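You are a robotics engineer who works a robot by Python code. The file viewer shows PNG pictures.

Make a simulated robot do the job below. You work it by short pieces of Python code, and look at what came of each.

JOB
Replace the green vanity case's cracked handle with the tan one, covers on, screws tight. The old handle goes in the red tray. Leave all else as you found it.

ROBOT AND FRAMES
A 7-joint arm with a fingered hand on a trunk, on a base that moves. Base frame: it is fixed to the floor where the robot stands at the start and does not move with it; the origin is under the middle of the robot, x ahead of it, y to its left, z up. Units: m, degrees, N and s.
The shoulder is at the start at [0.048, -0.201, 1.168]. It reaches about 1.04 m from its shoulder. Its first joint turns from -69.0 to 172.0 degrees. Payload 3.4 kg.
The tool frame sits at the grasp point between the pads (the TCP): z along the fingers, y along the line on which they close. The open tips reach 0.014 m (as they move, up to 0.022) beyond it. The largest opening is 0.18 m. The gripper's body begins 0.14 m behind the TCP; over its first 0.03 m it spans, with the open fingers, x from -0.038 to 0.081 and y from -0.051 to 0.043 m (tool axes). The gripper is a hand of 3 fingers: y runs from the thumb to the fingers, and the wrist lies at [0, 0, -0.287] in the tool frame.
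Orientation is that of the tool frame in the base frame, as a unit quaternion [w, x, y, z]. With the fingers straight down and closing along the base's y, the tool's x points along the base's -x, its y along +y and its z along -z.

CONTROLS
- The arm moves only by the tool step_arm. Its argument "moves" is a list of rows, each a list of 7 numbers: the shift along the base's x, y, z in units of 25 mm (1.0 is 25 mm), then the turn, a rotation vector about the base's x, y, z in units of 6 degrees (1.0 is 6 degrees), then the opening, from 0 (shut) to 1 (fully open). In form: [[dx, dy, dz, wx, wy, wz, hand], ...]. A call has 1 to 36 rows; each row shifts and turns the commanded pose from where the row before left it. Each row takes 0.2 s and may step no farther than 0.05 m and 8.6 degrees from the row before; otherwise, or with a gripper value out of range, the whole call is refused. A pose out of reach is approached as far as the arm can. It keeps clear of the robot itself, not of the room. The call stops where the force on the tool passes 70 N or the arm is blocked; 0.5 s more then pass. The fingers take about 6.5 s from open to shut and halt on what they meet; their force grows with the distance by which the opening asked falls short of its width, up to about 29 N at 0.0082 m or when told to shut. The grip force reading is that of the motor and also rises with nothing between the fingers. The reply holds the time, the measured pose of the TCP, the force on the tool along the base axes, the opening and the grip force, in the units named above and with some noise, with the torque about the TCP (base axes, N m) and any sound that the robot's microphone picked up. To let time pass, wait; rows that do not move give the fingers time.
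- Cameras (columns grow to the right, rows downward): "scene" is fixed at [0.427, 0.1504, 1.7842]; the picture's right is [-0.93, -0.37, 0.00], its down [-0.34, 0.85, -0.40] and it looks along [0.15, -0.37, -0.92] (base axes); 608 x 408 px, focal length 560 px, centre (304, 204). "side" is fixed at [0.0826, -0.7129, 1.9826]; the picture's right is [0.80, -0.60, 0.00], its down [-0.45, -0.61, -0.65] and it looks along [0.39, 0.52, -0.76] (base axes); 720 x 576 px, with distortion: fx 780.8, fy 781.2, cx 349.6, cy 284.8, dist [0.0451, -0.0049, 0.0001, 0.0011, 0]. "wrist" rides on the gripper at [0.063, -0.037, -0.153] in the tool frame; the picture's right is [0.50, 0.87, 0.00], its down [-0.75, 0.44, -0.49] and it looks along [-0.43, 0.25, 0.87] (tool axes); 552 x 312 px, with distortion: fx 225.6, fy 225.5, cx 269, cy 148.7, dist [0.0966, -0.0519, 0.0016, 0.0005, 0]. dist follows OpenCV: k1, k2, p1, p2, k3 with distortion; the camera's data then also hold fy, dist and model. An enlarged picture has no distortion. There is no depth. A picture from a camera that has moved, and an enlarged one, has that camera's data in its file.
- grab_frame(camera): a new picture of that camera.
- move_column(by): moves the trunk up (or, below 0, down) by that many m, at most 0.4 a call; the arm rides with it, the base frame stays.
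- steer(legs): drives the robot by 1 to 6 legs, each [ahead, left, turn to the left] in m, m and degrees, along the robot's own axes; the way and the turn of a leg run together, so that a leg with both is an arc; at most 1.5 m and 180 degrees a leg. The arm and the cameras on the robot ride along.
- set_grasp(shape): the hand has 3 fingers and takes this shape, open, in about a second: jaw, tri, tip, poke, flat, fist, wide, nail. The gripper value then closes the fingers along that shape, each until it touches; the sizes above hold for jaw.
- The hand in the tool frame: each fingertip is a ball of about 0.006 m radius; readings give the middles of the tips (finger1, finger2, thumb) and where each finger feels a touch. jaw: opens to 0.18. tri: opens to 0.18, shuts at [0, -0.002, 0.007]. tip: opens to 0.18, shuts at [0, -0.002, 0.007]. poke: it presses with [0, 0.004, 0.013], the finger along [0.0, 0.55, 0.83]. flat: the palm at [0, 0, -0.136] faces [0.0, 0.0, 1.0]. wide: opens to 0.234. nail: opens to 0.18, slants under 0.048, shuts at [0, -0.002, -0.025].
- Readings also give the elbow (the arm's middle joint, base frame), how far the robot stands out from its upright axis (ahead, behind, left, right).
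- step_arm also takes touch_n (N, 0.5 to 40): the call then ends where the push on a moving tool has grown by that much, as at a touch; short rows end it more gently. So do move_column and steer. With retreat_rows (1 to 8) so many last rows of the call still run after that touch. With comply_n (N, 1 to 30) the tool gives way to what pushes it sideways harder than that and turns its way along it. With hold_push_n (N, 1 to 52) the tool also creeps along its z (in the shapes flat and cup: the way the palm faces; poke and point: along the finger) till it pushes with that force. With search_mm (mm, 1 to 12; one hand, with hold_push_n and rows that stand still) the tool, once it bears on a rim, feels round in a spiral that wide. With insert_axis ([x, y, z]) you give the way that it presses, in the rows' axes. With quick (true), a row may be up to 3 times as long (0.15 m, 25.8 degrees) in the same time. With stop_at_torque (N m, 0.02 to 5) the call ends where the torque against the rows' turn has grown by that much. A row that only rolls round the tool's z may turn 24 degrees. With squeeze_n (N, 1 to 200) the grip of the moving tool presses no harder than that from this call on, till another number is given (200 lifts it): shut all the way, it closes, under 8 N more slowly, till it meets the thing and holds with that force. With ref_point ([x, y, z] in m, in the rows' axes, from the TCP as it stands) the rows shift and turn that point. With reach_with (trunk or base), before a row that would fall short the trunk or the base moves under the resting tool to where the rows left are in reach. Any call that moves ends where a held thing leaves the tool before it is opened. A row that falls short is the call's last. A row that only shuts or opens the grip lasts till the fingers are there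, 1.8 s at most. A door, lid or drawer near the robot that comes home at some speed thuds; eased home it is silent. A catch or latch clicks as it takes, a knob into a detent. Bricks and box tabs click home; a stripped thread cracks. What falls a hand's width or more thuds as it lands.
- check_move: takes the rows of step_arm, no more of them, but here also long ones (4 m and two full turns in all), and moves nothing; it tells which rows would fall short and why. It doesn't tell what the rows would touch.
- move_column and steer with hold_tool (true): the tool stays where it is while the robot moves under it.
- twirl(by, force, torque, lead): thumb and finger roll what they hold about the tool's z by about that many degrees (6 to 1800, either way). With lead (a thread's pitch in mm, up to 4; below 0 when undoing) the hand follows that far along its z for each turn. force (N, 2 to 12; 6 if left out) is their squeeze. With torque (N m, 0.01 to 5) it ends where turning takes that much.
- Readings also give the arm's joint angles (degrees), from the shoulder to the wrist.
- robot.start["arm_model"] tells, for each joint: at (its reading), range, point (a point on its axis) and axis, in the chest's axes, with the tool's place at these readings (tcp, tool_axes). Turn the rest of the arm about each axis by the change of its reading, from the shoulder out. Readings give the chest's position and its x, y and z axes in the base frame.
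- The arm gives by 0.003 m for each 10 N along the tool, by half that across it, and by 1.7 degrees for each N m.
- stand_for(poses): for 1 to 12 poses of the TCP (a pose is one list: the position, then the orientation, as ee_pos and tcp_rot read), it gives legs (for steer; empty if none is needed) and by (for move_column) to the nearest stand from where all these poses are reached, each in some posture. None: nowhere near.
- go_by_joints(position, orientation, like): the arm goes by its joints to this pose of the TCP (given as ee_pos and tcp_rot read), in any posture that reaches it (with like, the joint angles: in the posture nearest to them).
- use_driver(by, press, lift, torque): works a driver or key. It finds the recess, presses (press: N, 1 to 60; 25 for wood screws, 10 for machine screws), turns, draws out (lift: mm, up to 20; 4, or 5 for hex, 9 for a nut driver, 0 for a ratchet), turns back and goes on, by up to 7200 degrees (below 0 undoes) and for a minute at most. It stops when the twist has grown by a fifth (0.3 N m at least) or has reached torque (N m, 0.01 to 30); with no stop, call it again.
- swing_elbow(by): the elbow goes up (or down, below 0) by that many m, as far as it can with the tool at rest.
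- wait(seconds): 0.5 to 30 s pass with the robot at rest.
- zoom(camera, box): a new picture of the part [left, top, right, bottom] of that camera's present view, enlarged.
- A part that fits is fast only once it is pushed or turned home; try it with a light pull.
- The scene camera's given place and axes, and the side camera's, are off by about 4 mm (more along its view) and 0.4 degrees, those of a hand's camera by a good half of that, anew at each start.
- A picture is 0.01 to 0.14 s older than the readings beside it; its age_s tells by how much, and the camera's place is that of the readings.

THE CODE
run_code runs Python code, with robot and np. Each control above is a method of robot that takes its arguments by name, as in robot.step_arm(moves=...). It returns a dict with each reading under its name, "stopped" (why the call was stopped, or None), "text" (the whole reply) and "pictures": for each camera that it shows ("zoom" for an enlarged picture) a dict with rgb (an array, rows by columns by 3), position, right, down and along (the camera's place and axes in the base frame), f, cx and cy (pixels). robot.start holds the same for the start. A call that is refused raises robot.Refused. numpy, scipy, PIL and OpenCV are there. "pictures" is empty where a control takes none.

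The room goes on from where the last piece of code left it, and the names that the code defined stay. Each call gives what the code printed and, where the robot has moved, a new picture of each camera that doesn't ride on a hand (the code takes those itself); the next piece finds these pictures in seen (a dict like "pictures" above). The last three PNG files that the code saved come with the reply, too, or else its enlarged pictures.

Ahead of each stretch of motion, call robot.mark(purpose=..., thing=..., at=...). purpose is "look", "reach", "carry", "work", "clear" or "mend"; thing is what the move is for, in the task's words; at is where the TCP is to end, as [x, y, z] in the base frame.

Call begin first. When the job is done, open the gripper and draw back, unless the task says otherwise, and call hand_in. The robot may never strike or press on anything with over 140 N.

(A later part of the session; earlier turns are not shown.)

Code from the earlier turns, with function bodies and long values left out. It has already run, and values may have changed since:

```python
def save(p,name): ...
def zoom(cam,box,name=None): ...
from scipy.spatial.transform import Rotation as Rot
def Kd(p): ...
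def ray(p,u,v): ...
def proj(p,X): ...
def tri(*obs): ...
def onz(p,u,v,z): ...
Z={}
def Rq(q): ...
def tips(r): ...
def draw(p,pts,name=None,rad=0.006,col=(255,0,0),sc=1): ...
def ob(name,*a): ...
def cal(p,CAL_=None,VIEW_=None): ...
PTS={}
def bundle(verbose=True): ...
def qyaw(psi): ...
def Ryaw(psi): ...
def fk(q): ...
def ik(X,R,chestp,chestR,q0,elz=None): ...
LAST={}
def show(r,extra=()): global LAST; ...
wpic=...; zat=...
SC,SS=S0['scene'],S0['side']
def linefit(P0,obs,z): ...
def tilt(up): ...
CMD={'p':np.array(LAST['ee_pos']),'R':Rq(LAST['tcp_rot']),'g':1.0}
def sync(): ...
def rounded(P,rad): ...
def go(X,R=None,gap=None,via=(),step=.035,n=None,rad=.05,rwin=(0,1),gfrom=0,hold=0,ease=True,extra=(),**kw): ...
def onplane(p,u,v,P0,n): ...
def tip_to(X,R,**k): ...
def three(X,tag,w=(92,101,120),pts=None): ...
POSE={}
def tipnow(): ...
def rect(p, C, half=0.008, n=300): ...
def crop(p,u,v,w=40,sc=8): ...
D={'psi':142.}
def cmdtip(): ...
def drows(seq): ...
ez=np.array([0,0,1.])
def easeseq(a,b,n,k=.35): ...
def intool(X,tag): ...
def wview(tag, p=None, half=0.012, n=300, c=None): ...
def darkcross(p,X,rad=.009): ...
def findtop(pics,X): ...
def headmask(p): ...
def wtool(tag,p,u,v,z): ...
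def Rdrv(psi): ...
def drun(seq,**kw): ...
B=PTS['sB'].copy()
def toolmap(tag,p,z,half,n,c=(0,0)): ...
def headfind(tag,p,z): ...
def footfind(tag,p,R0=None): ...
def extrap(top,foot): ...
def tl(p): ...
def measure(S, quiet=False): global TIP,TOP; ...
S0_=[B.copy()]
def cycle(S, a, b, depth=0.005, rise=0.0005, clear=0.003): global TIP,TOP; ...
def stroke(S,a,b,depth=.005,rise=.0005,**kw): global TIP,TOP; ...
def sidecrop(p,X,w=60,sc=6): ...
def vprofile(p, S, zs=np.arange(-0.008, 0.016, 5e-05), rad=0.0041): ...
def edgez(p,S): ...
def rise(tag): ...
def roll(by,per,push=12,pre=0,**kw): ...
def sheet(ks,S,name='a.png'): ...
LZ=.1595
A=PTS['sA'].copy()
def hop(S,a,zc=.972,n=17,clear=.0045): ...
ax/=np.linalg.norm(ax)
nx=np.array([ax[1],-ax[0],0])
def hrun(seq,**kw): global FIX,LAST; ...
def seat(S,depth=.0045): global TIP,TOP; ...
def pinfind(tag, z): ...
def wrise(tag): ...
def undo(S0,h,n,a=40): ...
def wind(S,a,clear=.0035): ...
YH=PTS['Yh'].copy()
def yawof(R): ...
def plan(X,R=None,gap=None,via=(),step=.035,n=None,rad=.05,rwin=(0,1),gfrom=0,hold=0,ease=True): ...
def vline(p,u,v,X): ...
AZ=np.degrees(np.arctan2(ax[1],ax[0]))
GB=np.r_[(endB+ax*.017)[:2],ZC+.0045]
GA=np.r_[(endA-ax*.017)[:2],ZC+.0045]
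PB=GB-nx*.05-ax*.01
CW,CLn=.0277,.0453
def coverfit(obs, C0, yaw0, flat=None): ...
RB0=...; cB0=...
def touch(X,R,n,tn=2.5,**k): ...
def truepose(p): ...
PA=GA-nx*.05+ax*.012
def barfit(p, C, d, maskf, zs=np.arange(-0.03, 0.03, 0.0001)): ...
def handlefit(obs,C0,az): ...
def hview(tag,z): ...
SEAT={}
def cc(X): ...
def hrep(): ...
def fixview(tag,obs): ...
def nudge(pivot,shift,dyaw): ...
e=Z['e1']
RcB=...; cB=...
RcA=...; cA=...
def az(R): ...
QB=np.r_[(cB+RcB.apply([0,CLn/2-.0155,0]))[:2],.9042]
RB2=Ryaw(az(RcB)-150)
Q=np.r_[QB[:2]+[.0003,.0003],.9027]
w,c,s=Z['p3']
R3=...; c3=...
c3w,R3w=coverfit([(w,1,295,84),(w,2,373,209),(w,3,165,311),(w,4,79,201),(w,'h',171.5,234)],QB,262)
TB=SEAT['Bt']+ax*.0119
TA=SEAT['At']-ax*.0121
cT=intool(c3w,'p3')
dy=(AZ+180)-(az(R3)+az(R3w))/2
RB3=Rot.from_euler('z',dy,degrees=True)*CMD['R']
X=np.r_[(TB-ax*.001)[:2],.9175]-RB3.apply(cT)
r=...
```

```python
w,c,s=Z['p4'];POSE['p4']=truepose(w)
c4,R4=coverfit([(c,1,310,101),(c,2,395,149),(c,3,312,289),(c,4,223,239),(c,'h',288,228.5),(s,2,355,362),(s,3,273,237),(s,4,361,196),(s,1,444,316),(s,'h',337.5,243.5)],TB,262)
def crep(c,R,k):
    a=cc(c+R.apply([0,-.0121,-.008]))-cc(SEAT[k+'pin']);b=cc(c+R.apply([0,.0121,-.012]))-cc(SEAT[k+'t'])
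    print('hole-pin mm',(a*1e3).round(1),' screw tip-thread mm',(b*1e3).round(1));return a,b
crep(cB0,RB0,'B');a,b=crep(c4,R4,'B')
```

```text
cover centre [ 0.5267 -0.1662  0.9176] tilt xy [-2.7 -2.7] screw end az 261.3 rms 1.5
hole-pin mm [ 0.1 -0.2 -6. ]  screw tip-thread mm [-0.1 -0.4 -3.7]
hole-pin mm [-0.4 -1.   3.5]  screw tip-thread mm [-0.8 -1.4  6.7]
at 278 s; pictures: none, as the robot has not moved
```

```python
X,R=nudge(c4,.0006*nx+.0008*ax,.7)
r=go(X-ez*.0098,R,via=[X-ez*.002],rad=.002,n=6,rwin=(0,.4),touch_n=4)
if r['stopped']: CMD['p']=np.r_[X[:2],r['ee_pos'][2]];CMD['R']=R
three(TB+ez*.01,'p5',w=(130,101,120));
```

```text
t 279.2 pos [0.527, -0.1786, 0.9136] psi/tilt [111.8  -0.4  -0. ] F [-0.3, -1.2, 0.5] T [0.06, 0.01, -0.01] gap 0.0265 gf 7.8 stopped None
  * touch [[0.0093, 0.006, 0.0065], [-0.0164, 0.0078, 0.0072], [-0.0018, -0.0159, 0.0071]]
  * joints allow a turn about the tool's z of [130.0, -210.0]
  rows 6 err mm [-1.4 -1.  -0. ] deg [-0.   -0.41 -0.06]
at 279 s; pictures: scene, side, a.png, b.png, c.png
```

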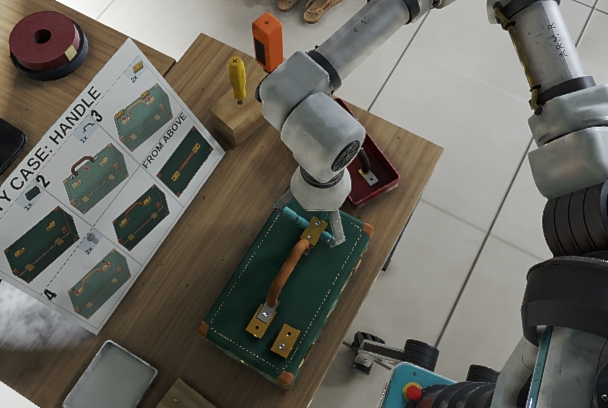

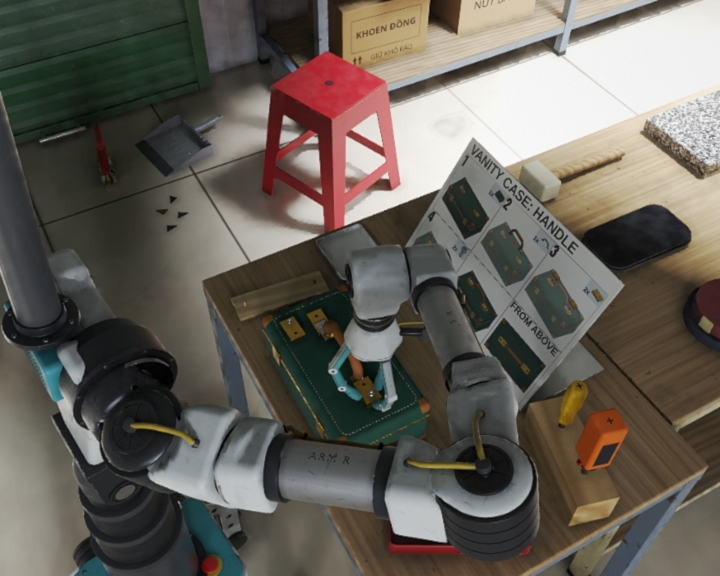

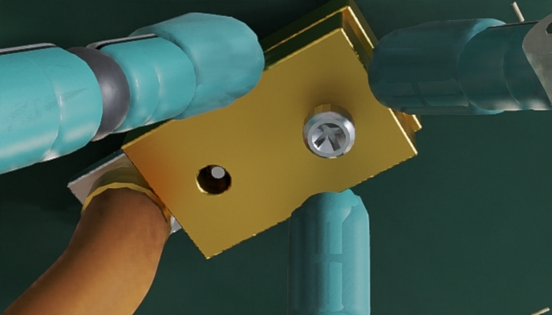

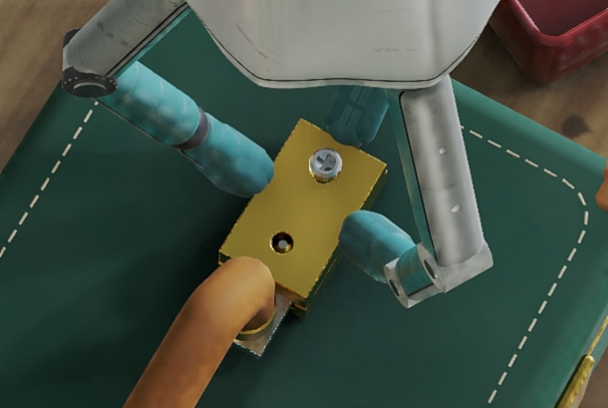

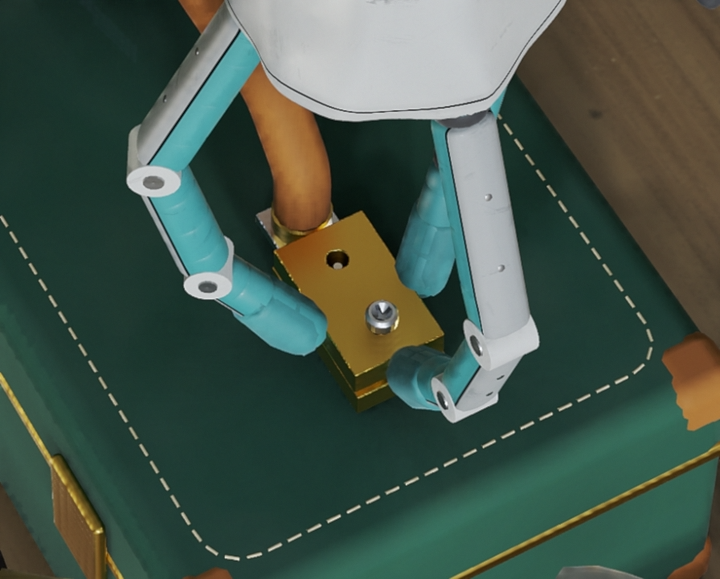

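```python
w,c,s=Z['p5']
c5,R5=coverfit([(c,1,301,118),(c,2,386.5,164),(c,3,304,300),(c,4,218,251),(c,'h',282,243),(s,2,356,378),(s,3,275,251),(s,4,361,210),(s,1,445,333),(s,'h',337.5,258.5)],TB,262);crep(c5,R5,'B')
X=CMD['p']-ez*.0015
r=go(X,n=1)
robot.mark(purpose='clear',thing='right cover',at=[float(X[0]),float(X[1]),0.99])
r=go(X,gap=.043,n=1,hold=1)
three(TB+ez*.01,'p6',w=(130,101,120));
```

```text
cover centre [ 0.5282 -0.1651  0.9075] tilt xy [-0.3 -2.3] screw end az 261.6 rms 1.1
hole-pin mm [ 0.7  0.5 -6.1]  screw tip-thread mm [ 0.5  0.3 -3.9]
t 279.5 pos [0.5269, -0.1785, 0.9133] psi/tilt [111.7  -0.4  -0. ] F [0.1, -1.1, 3.1] T [0.01, 0.0, 0.0] gap 0.0265 gf 7.9 stopped None
  * touch [[0.0095, 0.0056, 0.0067], [-0.0159, 0.0077, 0.0074], [-0.0016, -0.0161, 0.0071]]
  * joints allow a turn about the tool's z of [130.0, -210.0]
  rows 1 err mm [-1.5 -0.9  1.2] deg [-0.   -0.41 -0.12]
t 280.8 pos [0.5281, -0.1768, 0.9118] psi/tilt [111.8  -0.4  -0. ] F [-0.4, -0.5, -0.4] T [0.0, 0.02, -0.02] gap 0.0437 gf 0.1 stopped None
  * mean force [0.36, -0.49, 0.65]
  * joints allow a turn about the tool's z of [130.0, -210.0]
  rows 2 err mm [-0.3  0.8 -0.3] deg [-0.   -0.41 -0.06]
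at 281 s; pictures: scene, side, a.png, b.png, c.png
```

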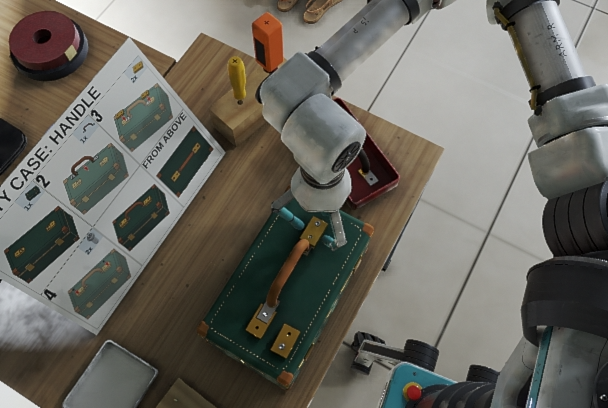

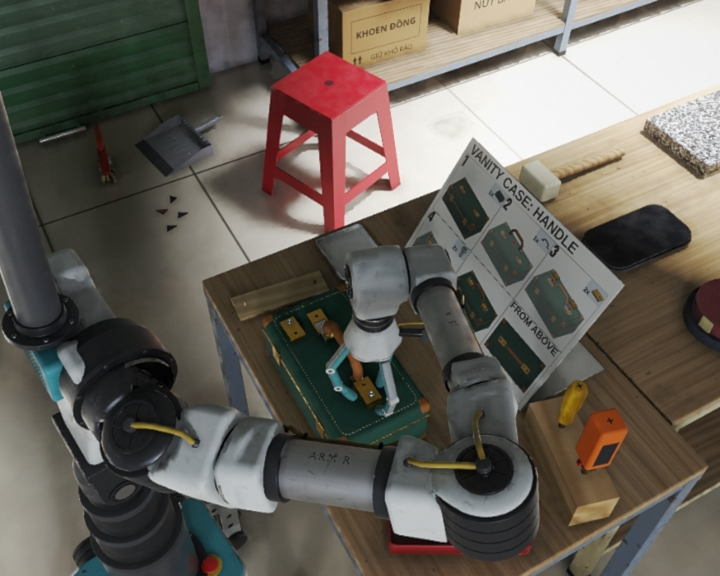

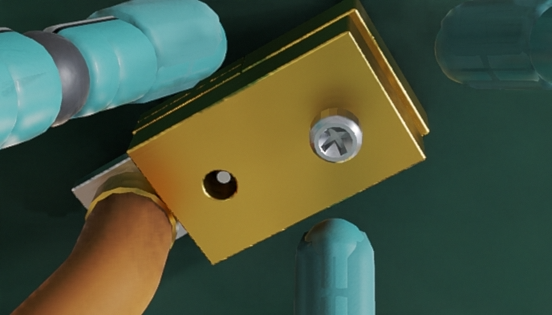

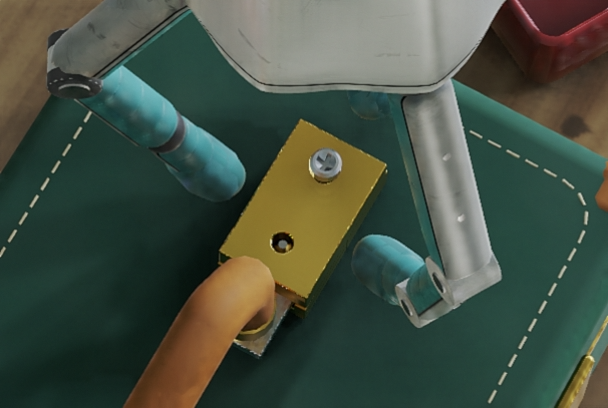

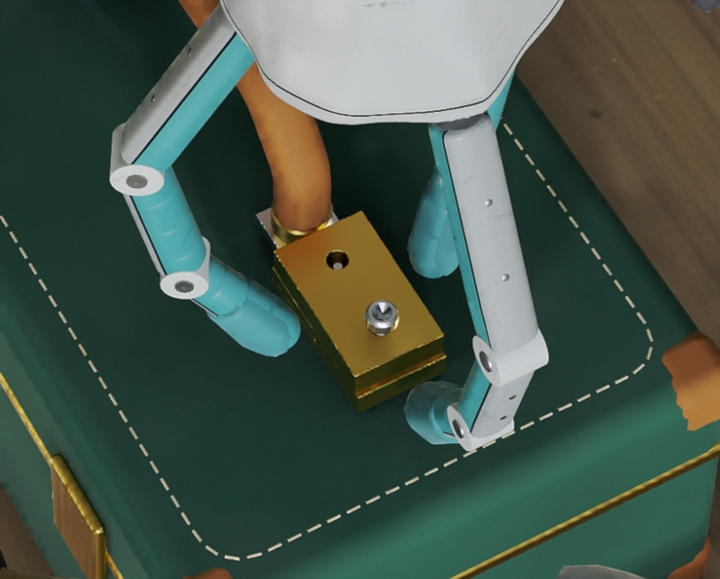

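```python
QA=np.r_[(cA+RcA.apply([0,CLn/2-.0165,0]))[:2],.9042];RA2=Ryaw(az(RcA)+90)
robot.mark(purpose='reach',thing='left cover',at=[float(x) for x in QA])
r=go(QA+ez*.0025,RA2,gap=.044,gfrom=.4,via=[np.r_[CMD['p'][:2],1.005],np.r_[QA[:2],1.005]],rad=.05,step=.032,rwin=(.2,.8),extra=['fingertips'])
three(QA,'q1',w=(130,101,120),pts=list(tips(LAST)));
```

```text
t 284.9 pos [0.5054, 0.0253, 0.9065] psi/tilt [174.8  -0.    0.3] F [0.4, 0.0, -0.6] T [-0.03, -0.01, 0.04] gap 0.044 gf 0.0 stopped None
  fingertips [[0.0244, 0.0137, 0.0063], [-0.0239, 0.0136, 0.0073], [-0.0002, -0.0276, 0.007]]
  * joints allow a turn about the tool's z of [200.0, -170.0]
  rows 18 err mm [ 0.9  0.4 -0.2] deg [ 0.34 -0.02  0.07]
at 285 s; pictures: scene, side, a.png, b.png, c.png
```

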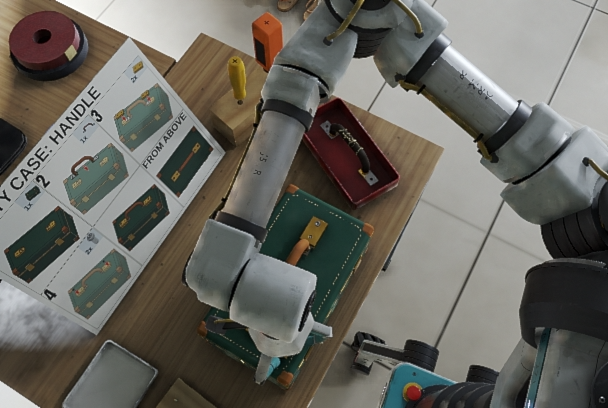

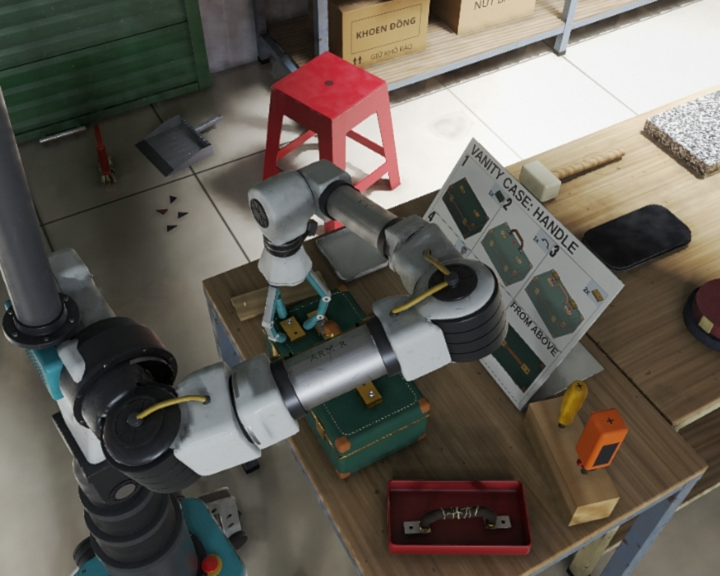

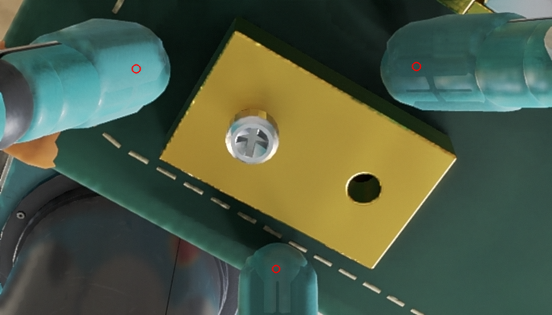

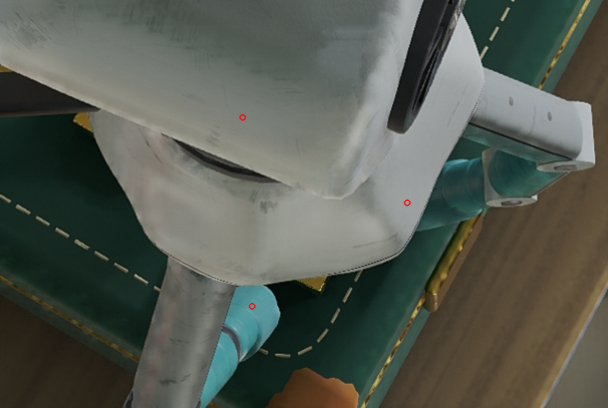

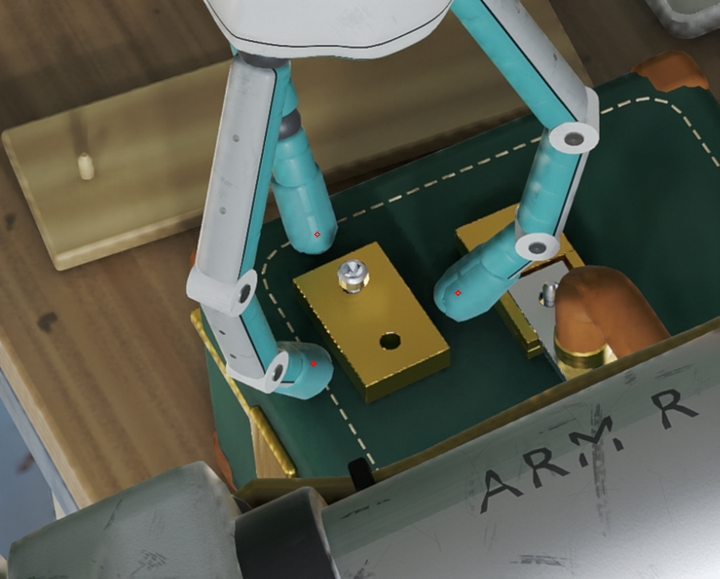

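```python
w=Z['q1'][0];POSE['q1']=truepose(w)
cq,Rq_=coverfit([(w,2,236,30),(w,1,160,159),(w,4,372,269),(w,3,457,158),(w,'h',364,188)],QA,84,flat=.8992)
d=(cq+Rq_.apply([0,CLn/2-.017,0])-POSE['q1'][0])[:2];print(d);assert np.linalg.norm(d)<.003
Q=np.r_[QA[:2]+.7*d,.9028]
r=go(Q,RA2,gap=.039,n=2)
r=go(Q,RA2,gap=0,n=1,hold=2,squeeze_n=8,extra=['fingertips'])
three(QA,'q2',w=(130,101,120))
assert r['finger_gap']>.026 and all(t is not None for t in r['touch'])
robot.mark(purpose='carry',thing='left cover onto its seat',at=[float(GA[0]),float(GA[1]),0.912])
r=go(Q+ez*.013,RA2,n=3,extra=['fingertips'])
three(QA,'q3',w=(140,101,120));
```

```text
cover centre [0.5046 0.0185 0.8992] tilt xy [0. 0.] screw end az 83.9 rms 1.4
[-0.     -0.0013]
t 285.8 pos [0.5034, 0.0236, 0.9034] psi/tilt [174.8  -0.1   0.3] F [0.3, -0.1, 7.2] T [0.0, -0.01, 0.02] gap 0.0356 gf 0.1 stopped None
  * touch [[0.018, 0.012, 0.0124], [-0.0186, 0.0122, 0.013], [0.0003, -0.0253, 0.0138]]
  * joints allow a turn about the tool's z of [190.0, -170.0]
  rows 2 err mm [-1.1 -0.3  0.6] deg [ 0.34 -0.13  0.07]
t 287.9 pos [0.5027, 0.0233, 0.9044] psi/tilt [174.8  -0.1   0.1] F [-1.4, -2.1, 6.8] T [-0.07, -0.02, -0.02] gap 0.0301 gf 8.0 stopped None
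  fingertips [[0.0194, 0.0109, 0.006], [-0.0158, 0.0088, 0.0055], [-0.0001, -0.0163, 0.0061]]
  * mean force [-0.96, -1.0, 7.03]
  * touch [[0.0171, 0.0114, 0.009], [-0.0138, 0.0088, 0.0088], [0.0, -0.0137, 0.0061]]
  * joints allow a turn about the tool's z of [190.0, -170.0]
  rows 3 err mm [-1.8 -0.6  1.6] deg [ 0.11 -0.12  0.07]
t 289.1 pos [0.5048, 0.0241, 0.9155] psi/tilt [174.8  -0.    0.2] F [0.2, 0.5, -0.5] T [0.04, 0.01, 0.01] gap 0.0277 gf 8.5 stopped None
  fingertips [[0.0214, 0.0116, 0.0063], [-0.0153, 0.0095, 0.0074], [-0.0001, -0.0163, 0.0061]]
  * touch [[0.0171, 0.0111, 0.0069], [-0.0104, 0.0101, 0.0078], [-0.0005, -0.0117, 0.0061]]
  * joints allow a turn about the tool's z of [200.0, -170.0]
  rows 3 err mm [ 0.3  0.2 -0.3] deg [ 0.23 -0.01  0.07]
at 289 s; pictures: scene, side, a.png, b.png, c.png
```

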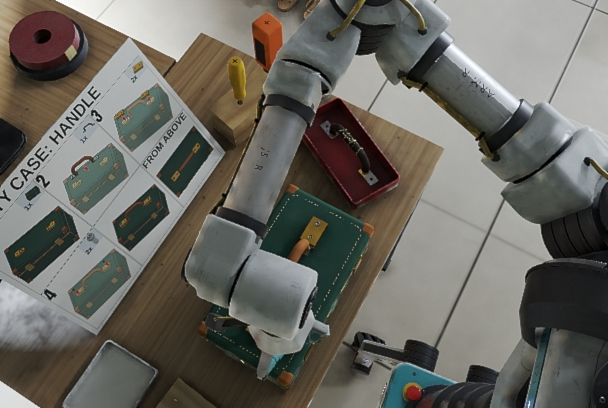

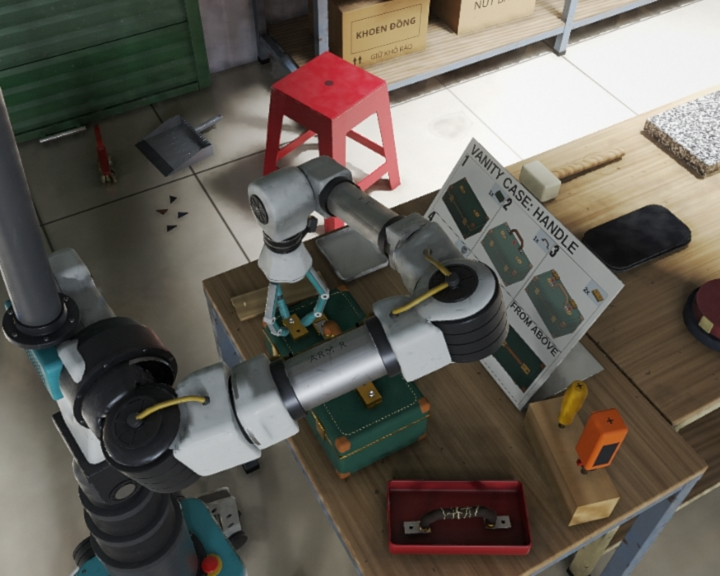

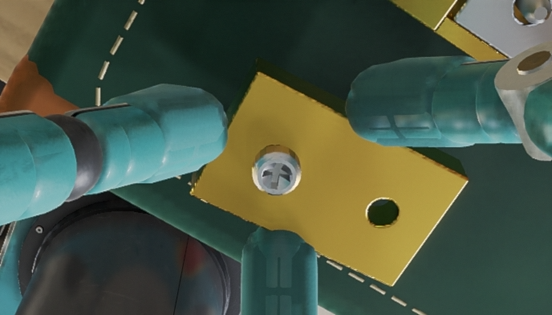

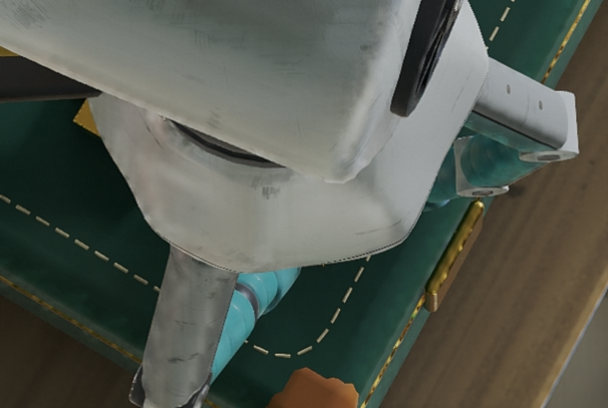

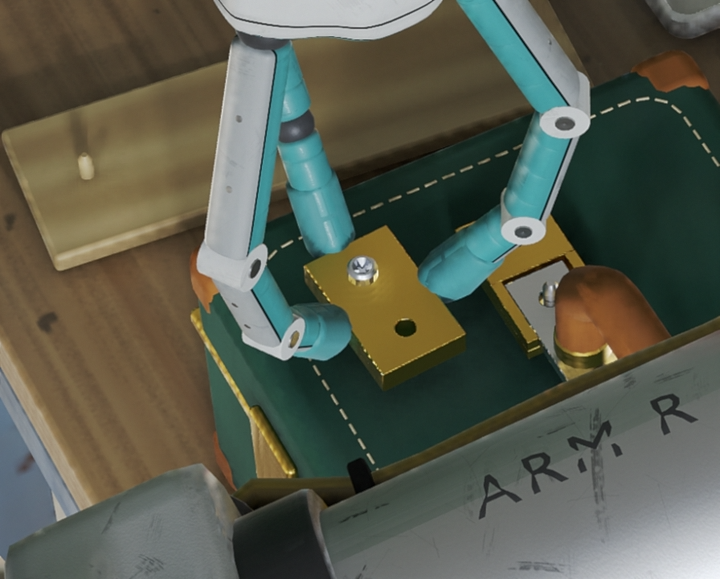

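```python
w,c,s=Z['q3'];POSE['q3']=truepose(w)
c3,R3=coverfit([(w,2,257.5,71),(w,1,190,193),(w,4,394,287),(w,3,468.5,180),(w,'h',382,212.5),(s,1,304,263),(s,2,387,225),(s,3,467,334),(s,4,381.5,374),(s,'h',405,327)],QA,84)
cT=intool(c3,'q3');print(cT);assert abs(az(R3)-AZ)<9 and .003<cT[2]<.009
RA3=Rot.from_euler('z',AZ-az(R3),degrees=True)*CMD['R']
X=np.r_[(TA+ax*.001)[:2],.9175]-RA3.apply(cT)
r=go(X,RA3,via=[np.r_[(CMD['p']+ax*.002)[:2],X[2]+.004],X+ez*.004+ax*.005-nx*.008],rad=.012,step=.012,extra=['fingertips'])
three(TA+ez*.01,'q4',w=(140,101,120));
```

```text
cover centre [0.5059 0.0138 0.9105] tilt xy [2.  1.4] screw end az 85.9 rms 1.6
[0.0024 0.0112 0.0059]
t 291.3 pos [0.5512, 0.0164, 0.9226] psi/tilt [170.9  -0.2   0.1] F [-0.6, 0.2, -0.9] T [0.05, 0.02, -0.05] gap 0.0275 gf 8.2 stopped None
  fingertips [[0.0199, 0.0103, 0.0068], [-0.0153, 0.0095, 0.0074], [-0.0001, -0.0169, 0.0068]]
  * touch [[0.0158, 0.0103, 0.0077], [-0.0118, 0.0104, 0.0062], [-0.0005, -0.0116, 0.0068]]
  * joints allow a turn about the tool's z of [200.0, -170.0]
  rows 8 err mm [-0.6 -0.8 -0.8] deg [ 0.1  -0.24  0.13]
at 291 s; pictures: scene, side, a.png, b.png, c.png
```

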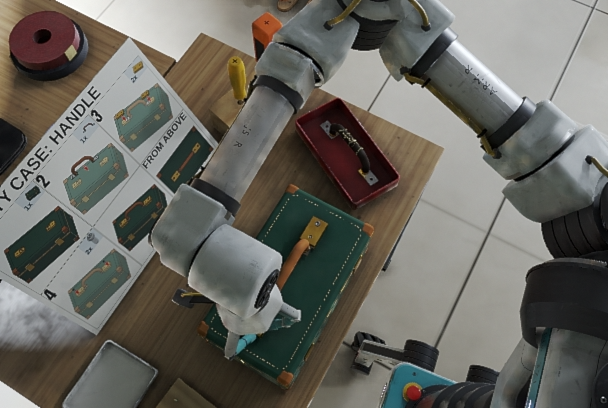

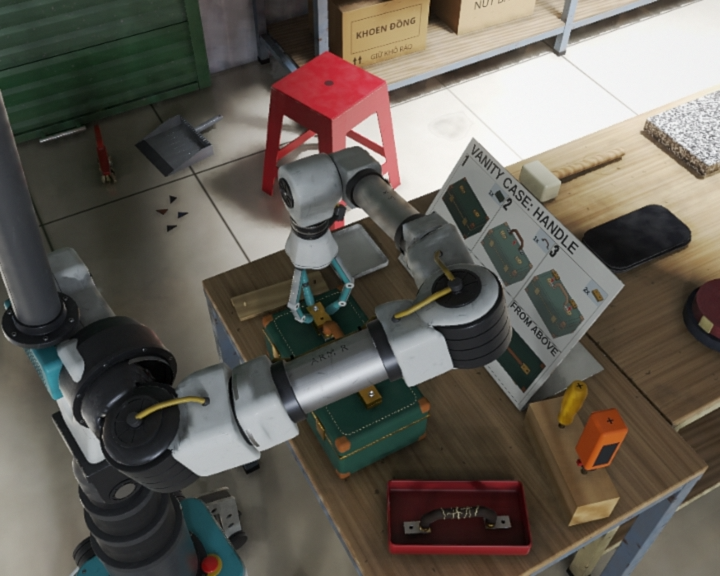

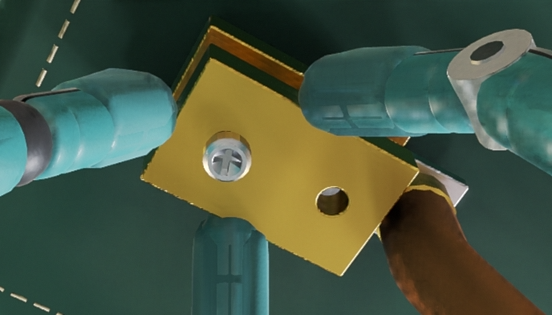

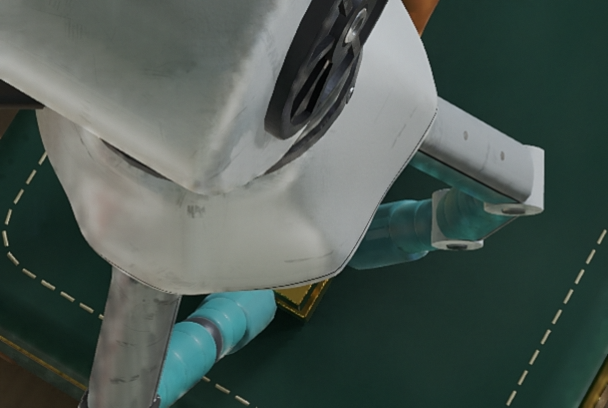

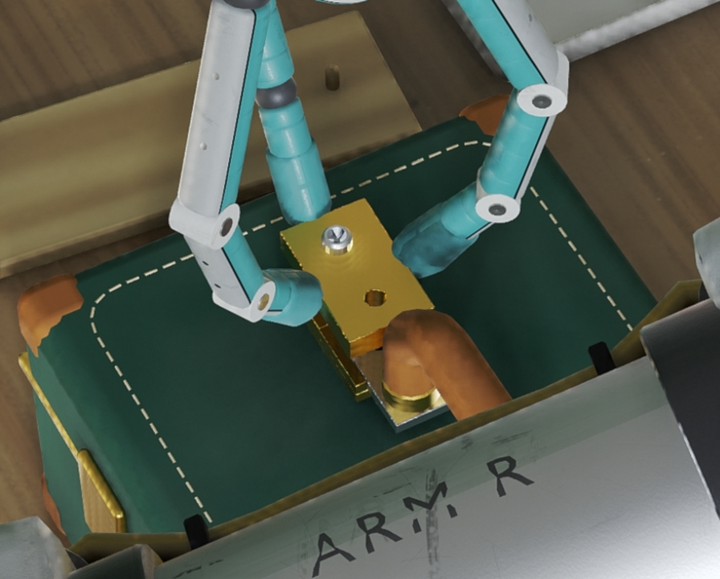

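```python
w,c,s=Z['q4'];POSE['q4']=truepose(w)
fixview('q4',[(w,SEAT['Ao+'],211,25.5),(w,SEAT['Ai+'],409,137)])
c4,R4=coverfit([(w,2,211,58),(w,1,139.5,178),(w,4,342,276.5),(w,3,420,170),(w,'h',332,201),(s,1,281,233),(s,2,365,197),(s,3,436,307),(s,4,350,342),(s,'h',375,297),(c,1,298,304)],TA,82)
a,b=crep(c4,R4,'A')
```

```text
view shift mm [-0.6 -0.1  0.3] [ 0.04  0.   -0.24] res [-0.8  1.7  0.7 -1.9]
cover centre [0.5526 0.0055 0.918 ] tilt xy [ 0.7 -0.4] screw end az 81.4 rms 1.2
hole-pin mm [0.5 0.9 4.3]  screw tip-thread mm [0.3 0.9 6.8]
at 291 s; pictures: none, as the robot has not moved
```

```python
X,R=nudge(c4,-.0004*nx-.0008*ax,.4)
r=go(X-ez*.0108,R,via=[X-ez*.002],rad=.002,n=6,rwin=(0,.4),touch_n=4)
if r['stopped']: CMD['p']=np.r_[X[:2],r['ee_pos'][2]];CMD['R']=R
three(TA+ez*.01,'q5',w=(140,101,120));
```

```text
t 292.8 pos [0.5515, 0.0158, 0.9109] psi/tilt [170.9  -0.2   0.1] F [1.5, -1.6, 0.7] T [-0.01, -0.01, 0.03] gap 0.0268 gf 7.9 stopped None
  * touch [[0.0165, 0.0107, 0.0063], [-0.0104, 0.0105, 0.0073], [-0.0004, -0.0113, 0.0066]]
  * joints allow a turn about the tool's z of [190.0, -170.0]
  rows 6 err mm [ 0.3 -0.7 -1.7] deg [ 0.1  -0.24 -0.27]
at 293 s; pictures: scene, side, a.png, b.png, c.png
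```

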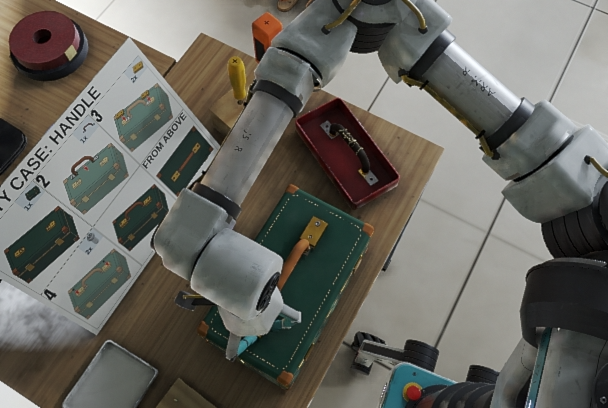

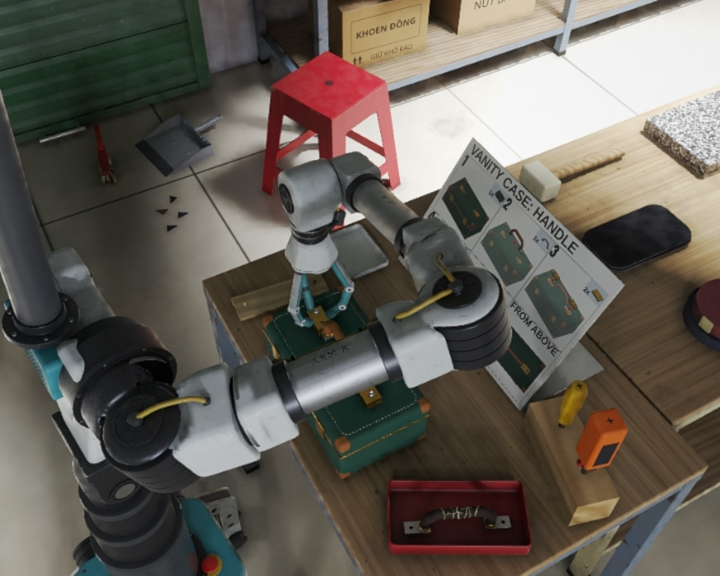

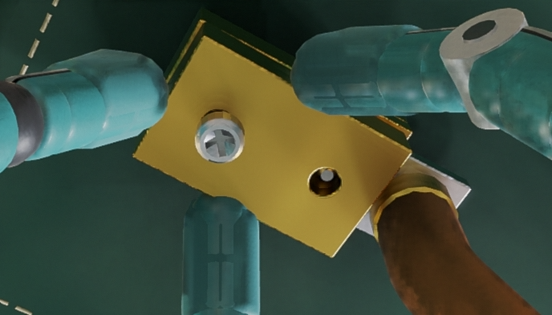

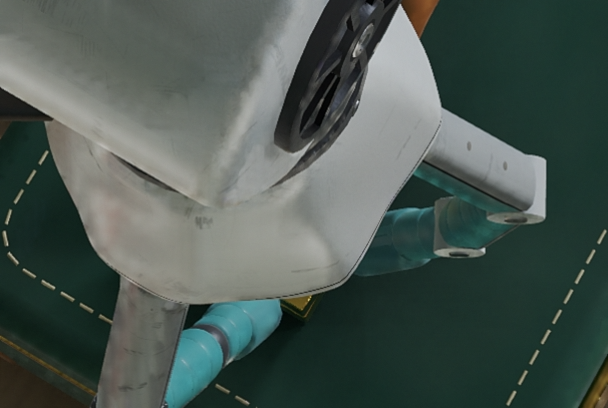

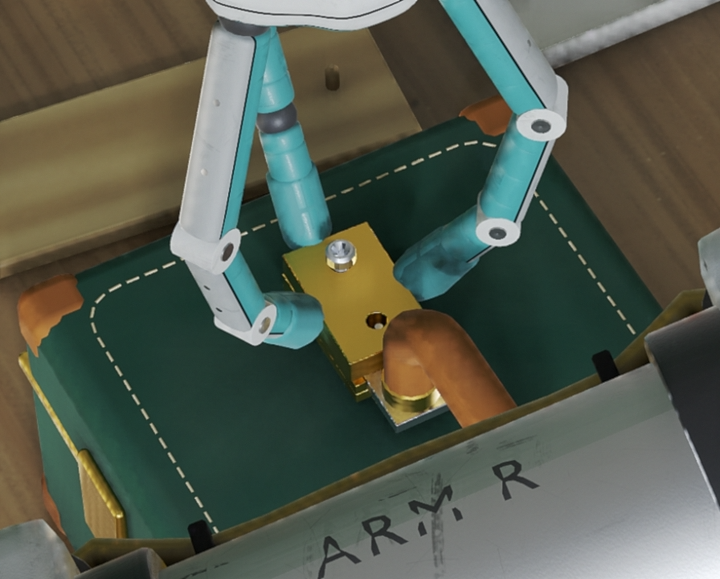

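```python
w,c,s=Z['q5'];POSE['q5']=truepose(w)
fixview('q5',[(w,SEAT['Ao+'],202,20),(w,SEAT['Ai+'],413,132)])
c5,R5=coverfit([(w,2,204,36),(w,1,132.5,155),(w,4,333,257.5),(w,3,412,150),(w,'h',324.5,181.5),(s,1,283,255),(s,2,367,220),(s,4,351,365),(s,'h',376,320),(c,1,300,312)],TA,82)
a,b=crep(c5,R5,'A')
if np.linalg.norm(b[:2])<.001:
    X=CMD['p'].copy()
    robot.mark(purpose='clear',thing='left cover',at=[float(X[0]),float(X[1]),1.0])
    r=go(X,gap=.044,n=1,hold=1)
    three(TA+ez*.01,'q6',w=(140,101,120))
Z['y2']=[zat(SC,PTS['Yt']-ez*.05,101),zat(SS,PTS['Yt']-ez*.05,120)]
Yt2,res=findtop(Z['y2'],PTS['Yt']);print(Yt2,res)
```

```text
view shift mm [ 0.1 -0.1  0.3] [ 0.01  0.01 -0.  ] res [ 0.2  0.1 -0.2 -0.1]
cover centre [0.5521 0.0056 0.9079] tilt xy [-0.  -0.9] screw end az 80.8 rms 1.0
hole-pin mm [ 0.1  0.9 -5.7]  screw tip-thread mm [ 0.2  0.8 -3.5]
t 294.3 pos [0.5512, 0.0152, 0.9118] psi/tilt [170.9  -0.2   0.1] F [0.3, -0.6, -0.9] T [-0.01, 0.03, -0.01] gap 0.0428 gf 0.1 stopped None
  * mean force [0.22, -0.18, 0.37]
  * joints allow a turn about the tool's z of [190.0, -170.0]
  rows 2 err mm [-0.  -1.3 -0.8] deg [ 0.1  -0.24 -0.27]
[ 0.7652 -0.3877  0.9775] [0.0001 0.0001]
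at 294 s; pictures: scene, side, a.png, b.png, c.png
```

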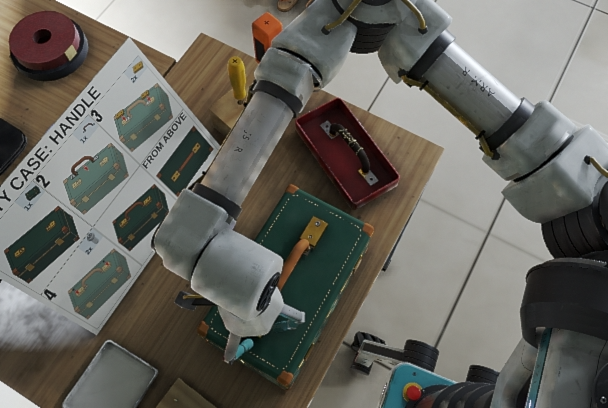

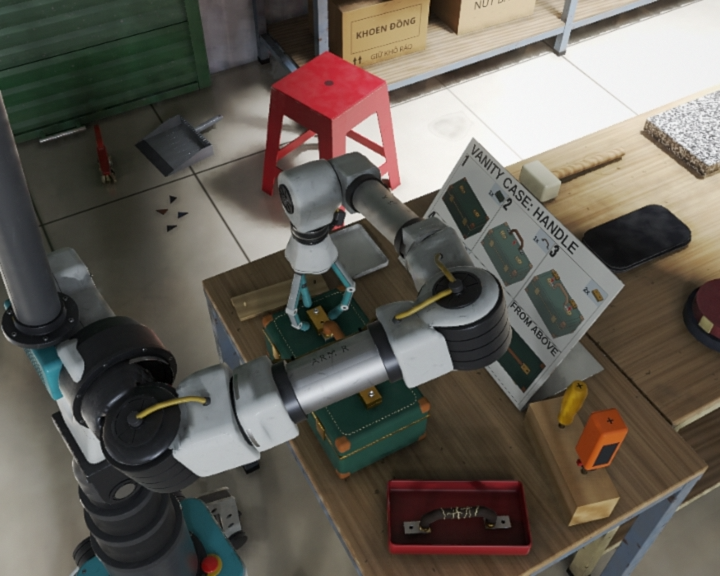

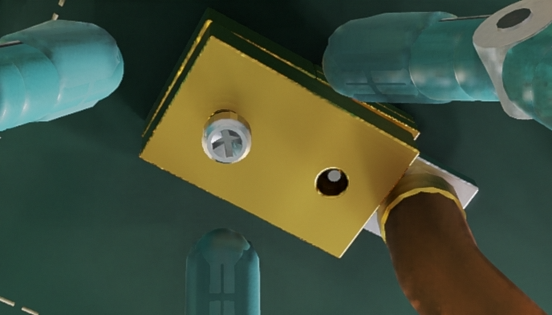

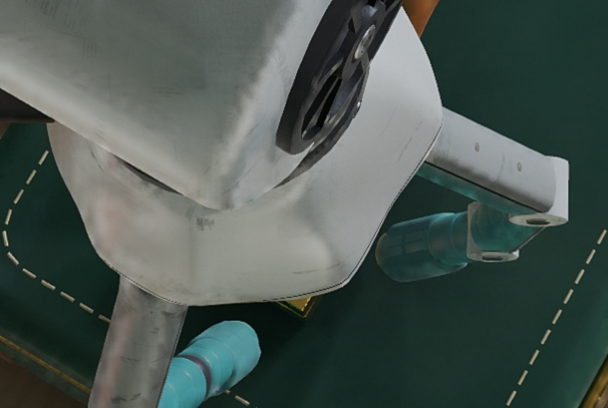

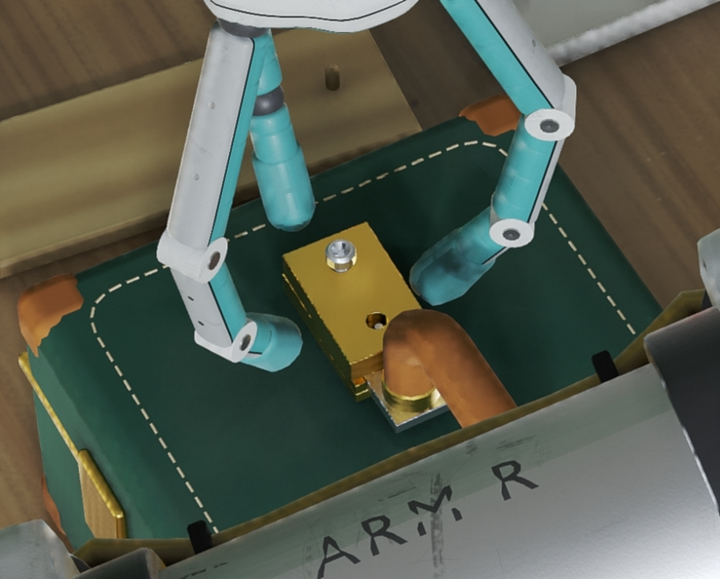

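```python
tipY=np.r_[YH[:2]-(Yt2-YH)[:2]*.2,.786];up=(Yt2-tipY)/np.linalg.norm(Yt2-tipY);print(up)
for p,n in zip(Z['y2'],'ab'): draw(cal(p),[Yt2-up*d for d in (0,.05,.1,.11,.12,.126)],n+'.png',rad=.0006)
RY=tilt(up)*Ryaw(186);GY=Yt2-up*.032
robot.mark(purpose='reach',thing='yellow screwdriver',at=[float(x) for x in GY])
r=go(Yt2+up*.035,RY,gap=.046,via=[np.r_[CMD['p'][:2],1.04],Yt2+up*.10],rad=.05,step=.042,rwin=(.2,.8))
W=wpic('y3');POSE['y3']=truepose(W);Z['y3']=[zat(W,Yt2,200)];draw(cal(Z['y3'][0]),[Yt2],'c.png',rad=.002)
print(wtool('tool',tl(Z['y3'][0]),*darkcross(Z['y3'][0],Yt2),intool(Yt2,'y3')[2]))
```

```text
[-0.016  -0.027   0.9995]
t 299.6 pos [0.7633, -0.3902, 1.011] psi/tilt [-174.4   -0.8    1.8] F [-0.2, 0.3, -0.5] T [-0.03, -0.02, -0.02] gap 0.0448 gf 0.1 stopped None
  * joints allow a turn about the tool's z of [260.0, -80.0]
  rows 24 err mm [-1.3 -1.6 -1.5] deg [ 0.22  0.1  -0.38]
[ 0.0007 -0.0008  0.034 ]
at 300 s; pictures: scene, side, a.png, b.png, c.png
```

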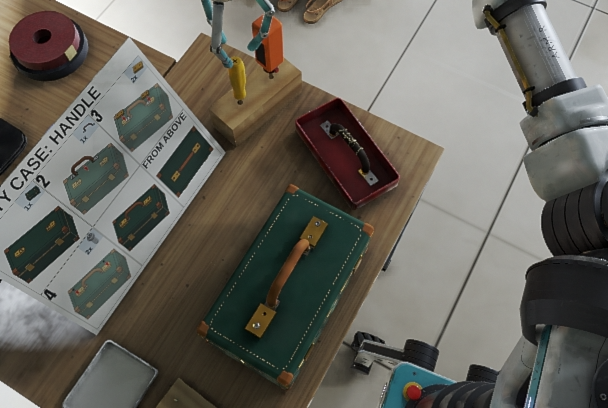

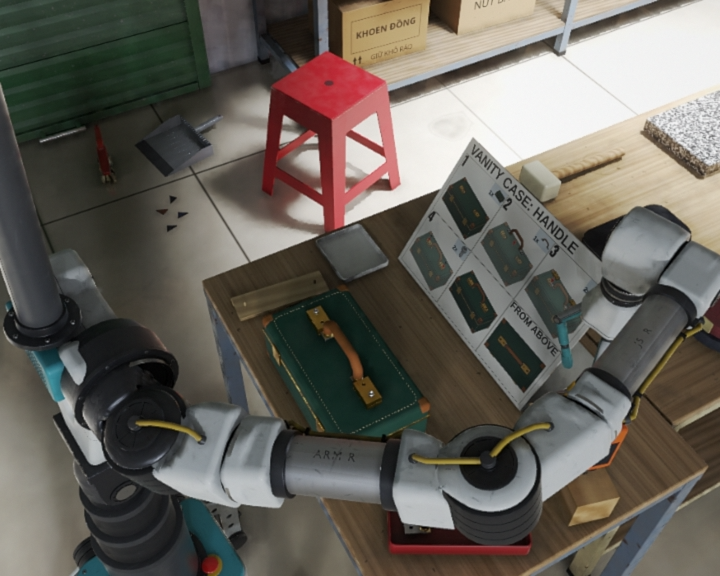

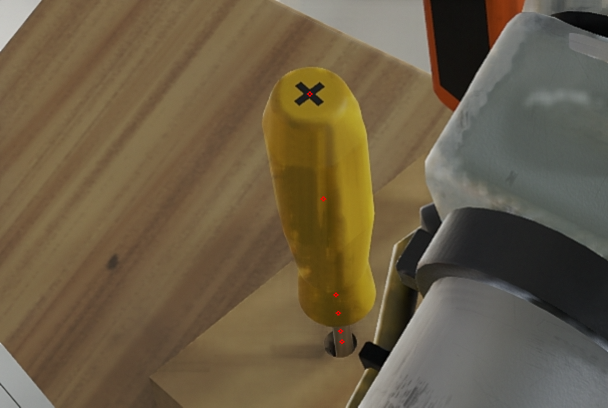

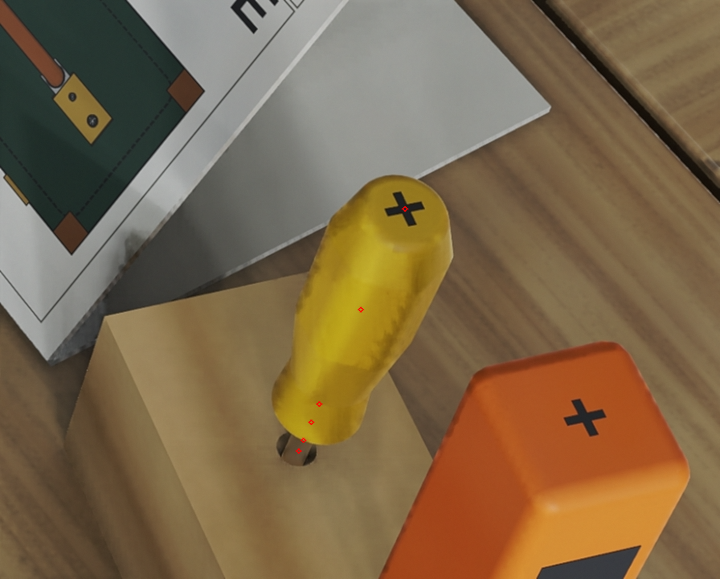

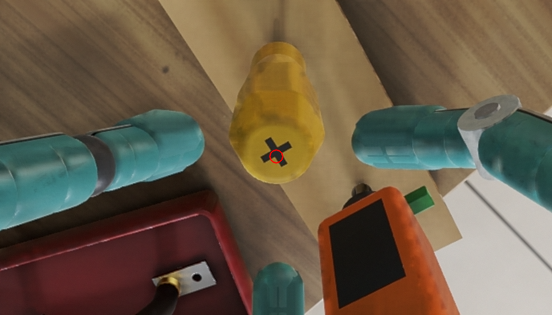

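```python
Z['f1']=[zat(SC,B,101),zat(SS,B,120),zat(SC,A,101),zat(SS,A,120)]
save(np.hstack([sidecrop(p,X+ez*.0035,60,6) for p,X in zip(Z['f1'],[B,B,A,A])]),'d.png')
GY=Yt2-up*.032+np.array([.0005,.0008,0])
r=go(GY,RY,gap=.038,n=6)
r=go(GY,RY,gap=0,n=1,hold=2,squeeze_n=200,extra=['fingertips'])
assert r['gripper_force']>25 and .021<r['finger_gap']<.027
robot.mark(purpose='carry',thing='yellow screwdriver to the right screw',at=[float(B[0]),float(B[1]),1.08])
r=go(B+ez*(LZ+.0035+.006),Ryaw(300),via=[GY+up*.16,B+ez*(LZ+.045)],rad=.06,step=.035,rwin=(.3,.97),extra=['fingertips','joint angles'])
D['psi']=300;S0_[0]=B;E0=edgez(Z['v8'][2],B)
t,tp,err,hs,fs,tag=measure(B+ez*.0035);TIP,TOP=t,tp;print(rise(tag))
Z['f2']=[zat(SC,B,101),zat(SS,B,120)]
save(Z[tag][0],'a.png');save(np.hstack([draw(cal(p),[tipnow()],rad=.0005)[100:400,200:500] for p in Z['f2']]),'b.png')
```

```text
t 301.4 pos [0.7657, -0.3862, 0.9431] psi/tilt [-174.4   -0.8    1.8] F [0.4, 0.3, 0.1] T [0.03, 0.01, 0.0] gap 0.0388 gf 0.0 stopped None
  * joints allow a turn about the tool's z of [260.0, -80.0]
  rows 6 err mm [-0.5 -0.2 -2.4] deg [ 0.22  0.1  -0.38]
t 303.0 pos [0.7653, -0.387, 0.9425] psi/tilt [-174.1   -0.8    1.9] F [1.1, 3.1, -0.3] T [-0.06, -0.08, -0.04] gap 0.0253 gf 29.4 stopped None
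  fingertips [[0.0149, 0.0099, 0.0061], [-0.0139, 0.0092, 0.0059], [-0.0003, -0.0149, 0.0068]]
  * mean force [0.21, 1.06, 0.09]
  * touch [[0.0122, 0.0082, 0.0055], [-0.0112, 0.0068, 0.0059], [-0.0002, -0.0118, 0.0065]]
  * joints allow a turn about the tool's z of [260.0, -80.0]
  rows 3 err mm [-0.9 -1.  -3. ] deg [ 0.33  0.1  -0.15]
t 307.8 pos [0.5248, -0.179, 1.0804] psi/tilt [-60.2   0.2   0.3] F [-0.1, 0.0, -1.6] T [0.01, 0.02, -0.01] gap 0.0253 gf 29.3 stopped None
  fingertips [[0.0149, 0.0099, 0.0061], [-0.0139, 0.0092, 0.0059], [-0.0003, -0.0149, 0.0068]]
  joint angles [118.4, 54.6, -86.3, 115.5, -67.6, 104.3, -145.9]
  * touch [[0.0123, 0.0082, 0.0056], [-0.0123, 0.0079, 0.0068], [-0.0001, -0.0121, 0.0062]]
  * joints allow a turn about the tool's z of [330.0, -30.0]
  rows 22 err mm [-1.6 -1.3  0.1] deg [ 0.27  0.24 -0.16]
   v55 tip [-0.6 -3. ] top [-0.9  3.8] head-tip mm (base) [3.6 3.5] scores 0.76 52
0.003195862685937399
at 308 s; pictures: scene, side, d.png, a.png, b.png
```

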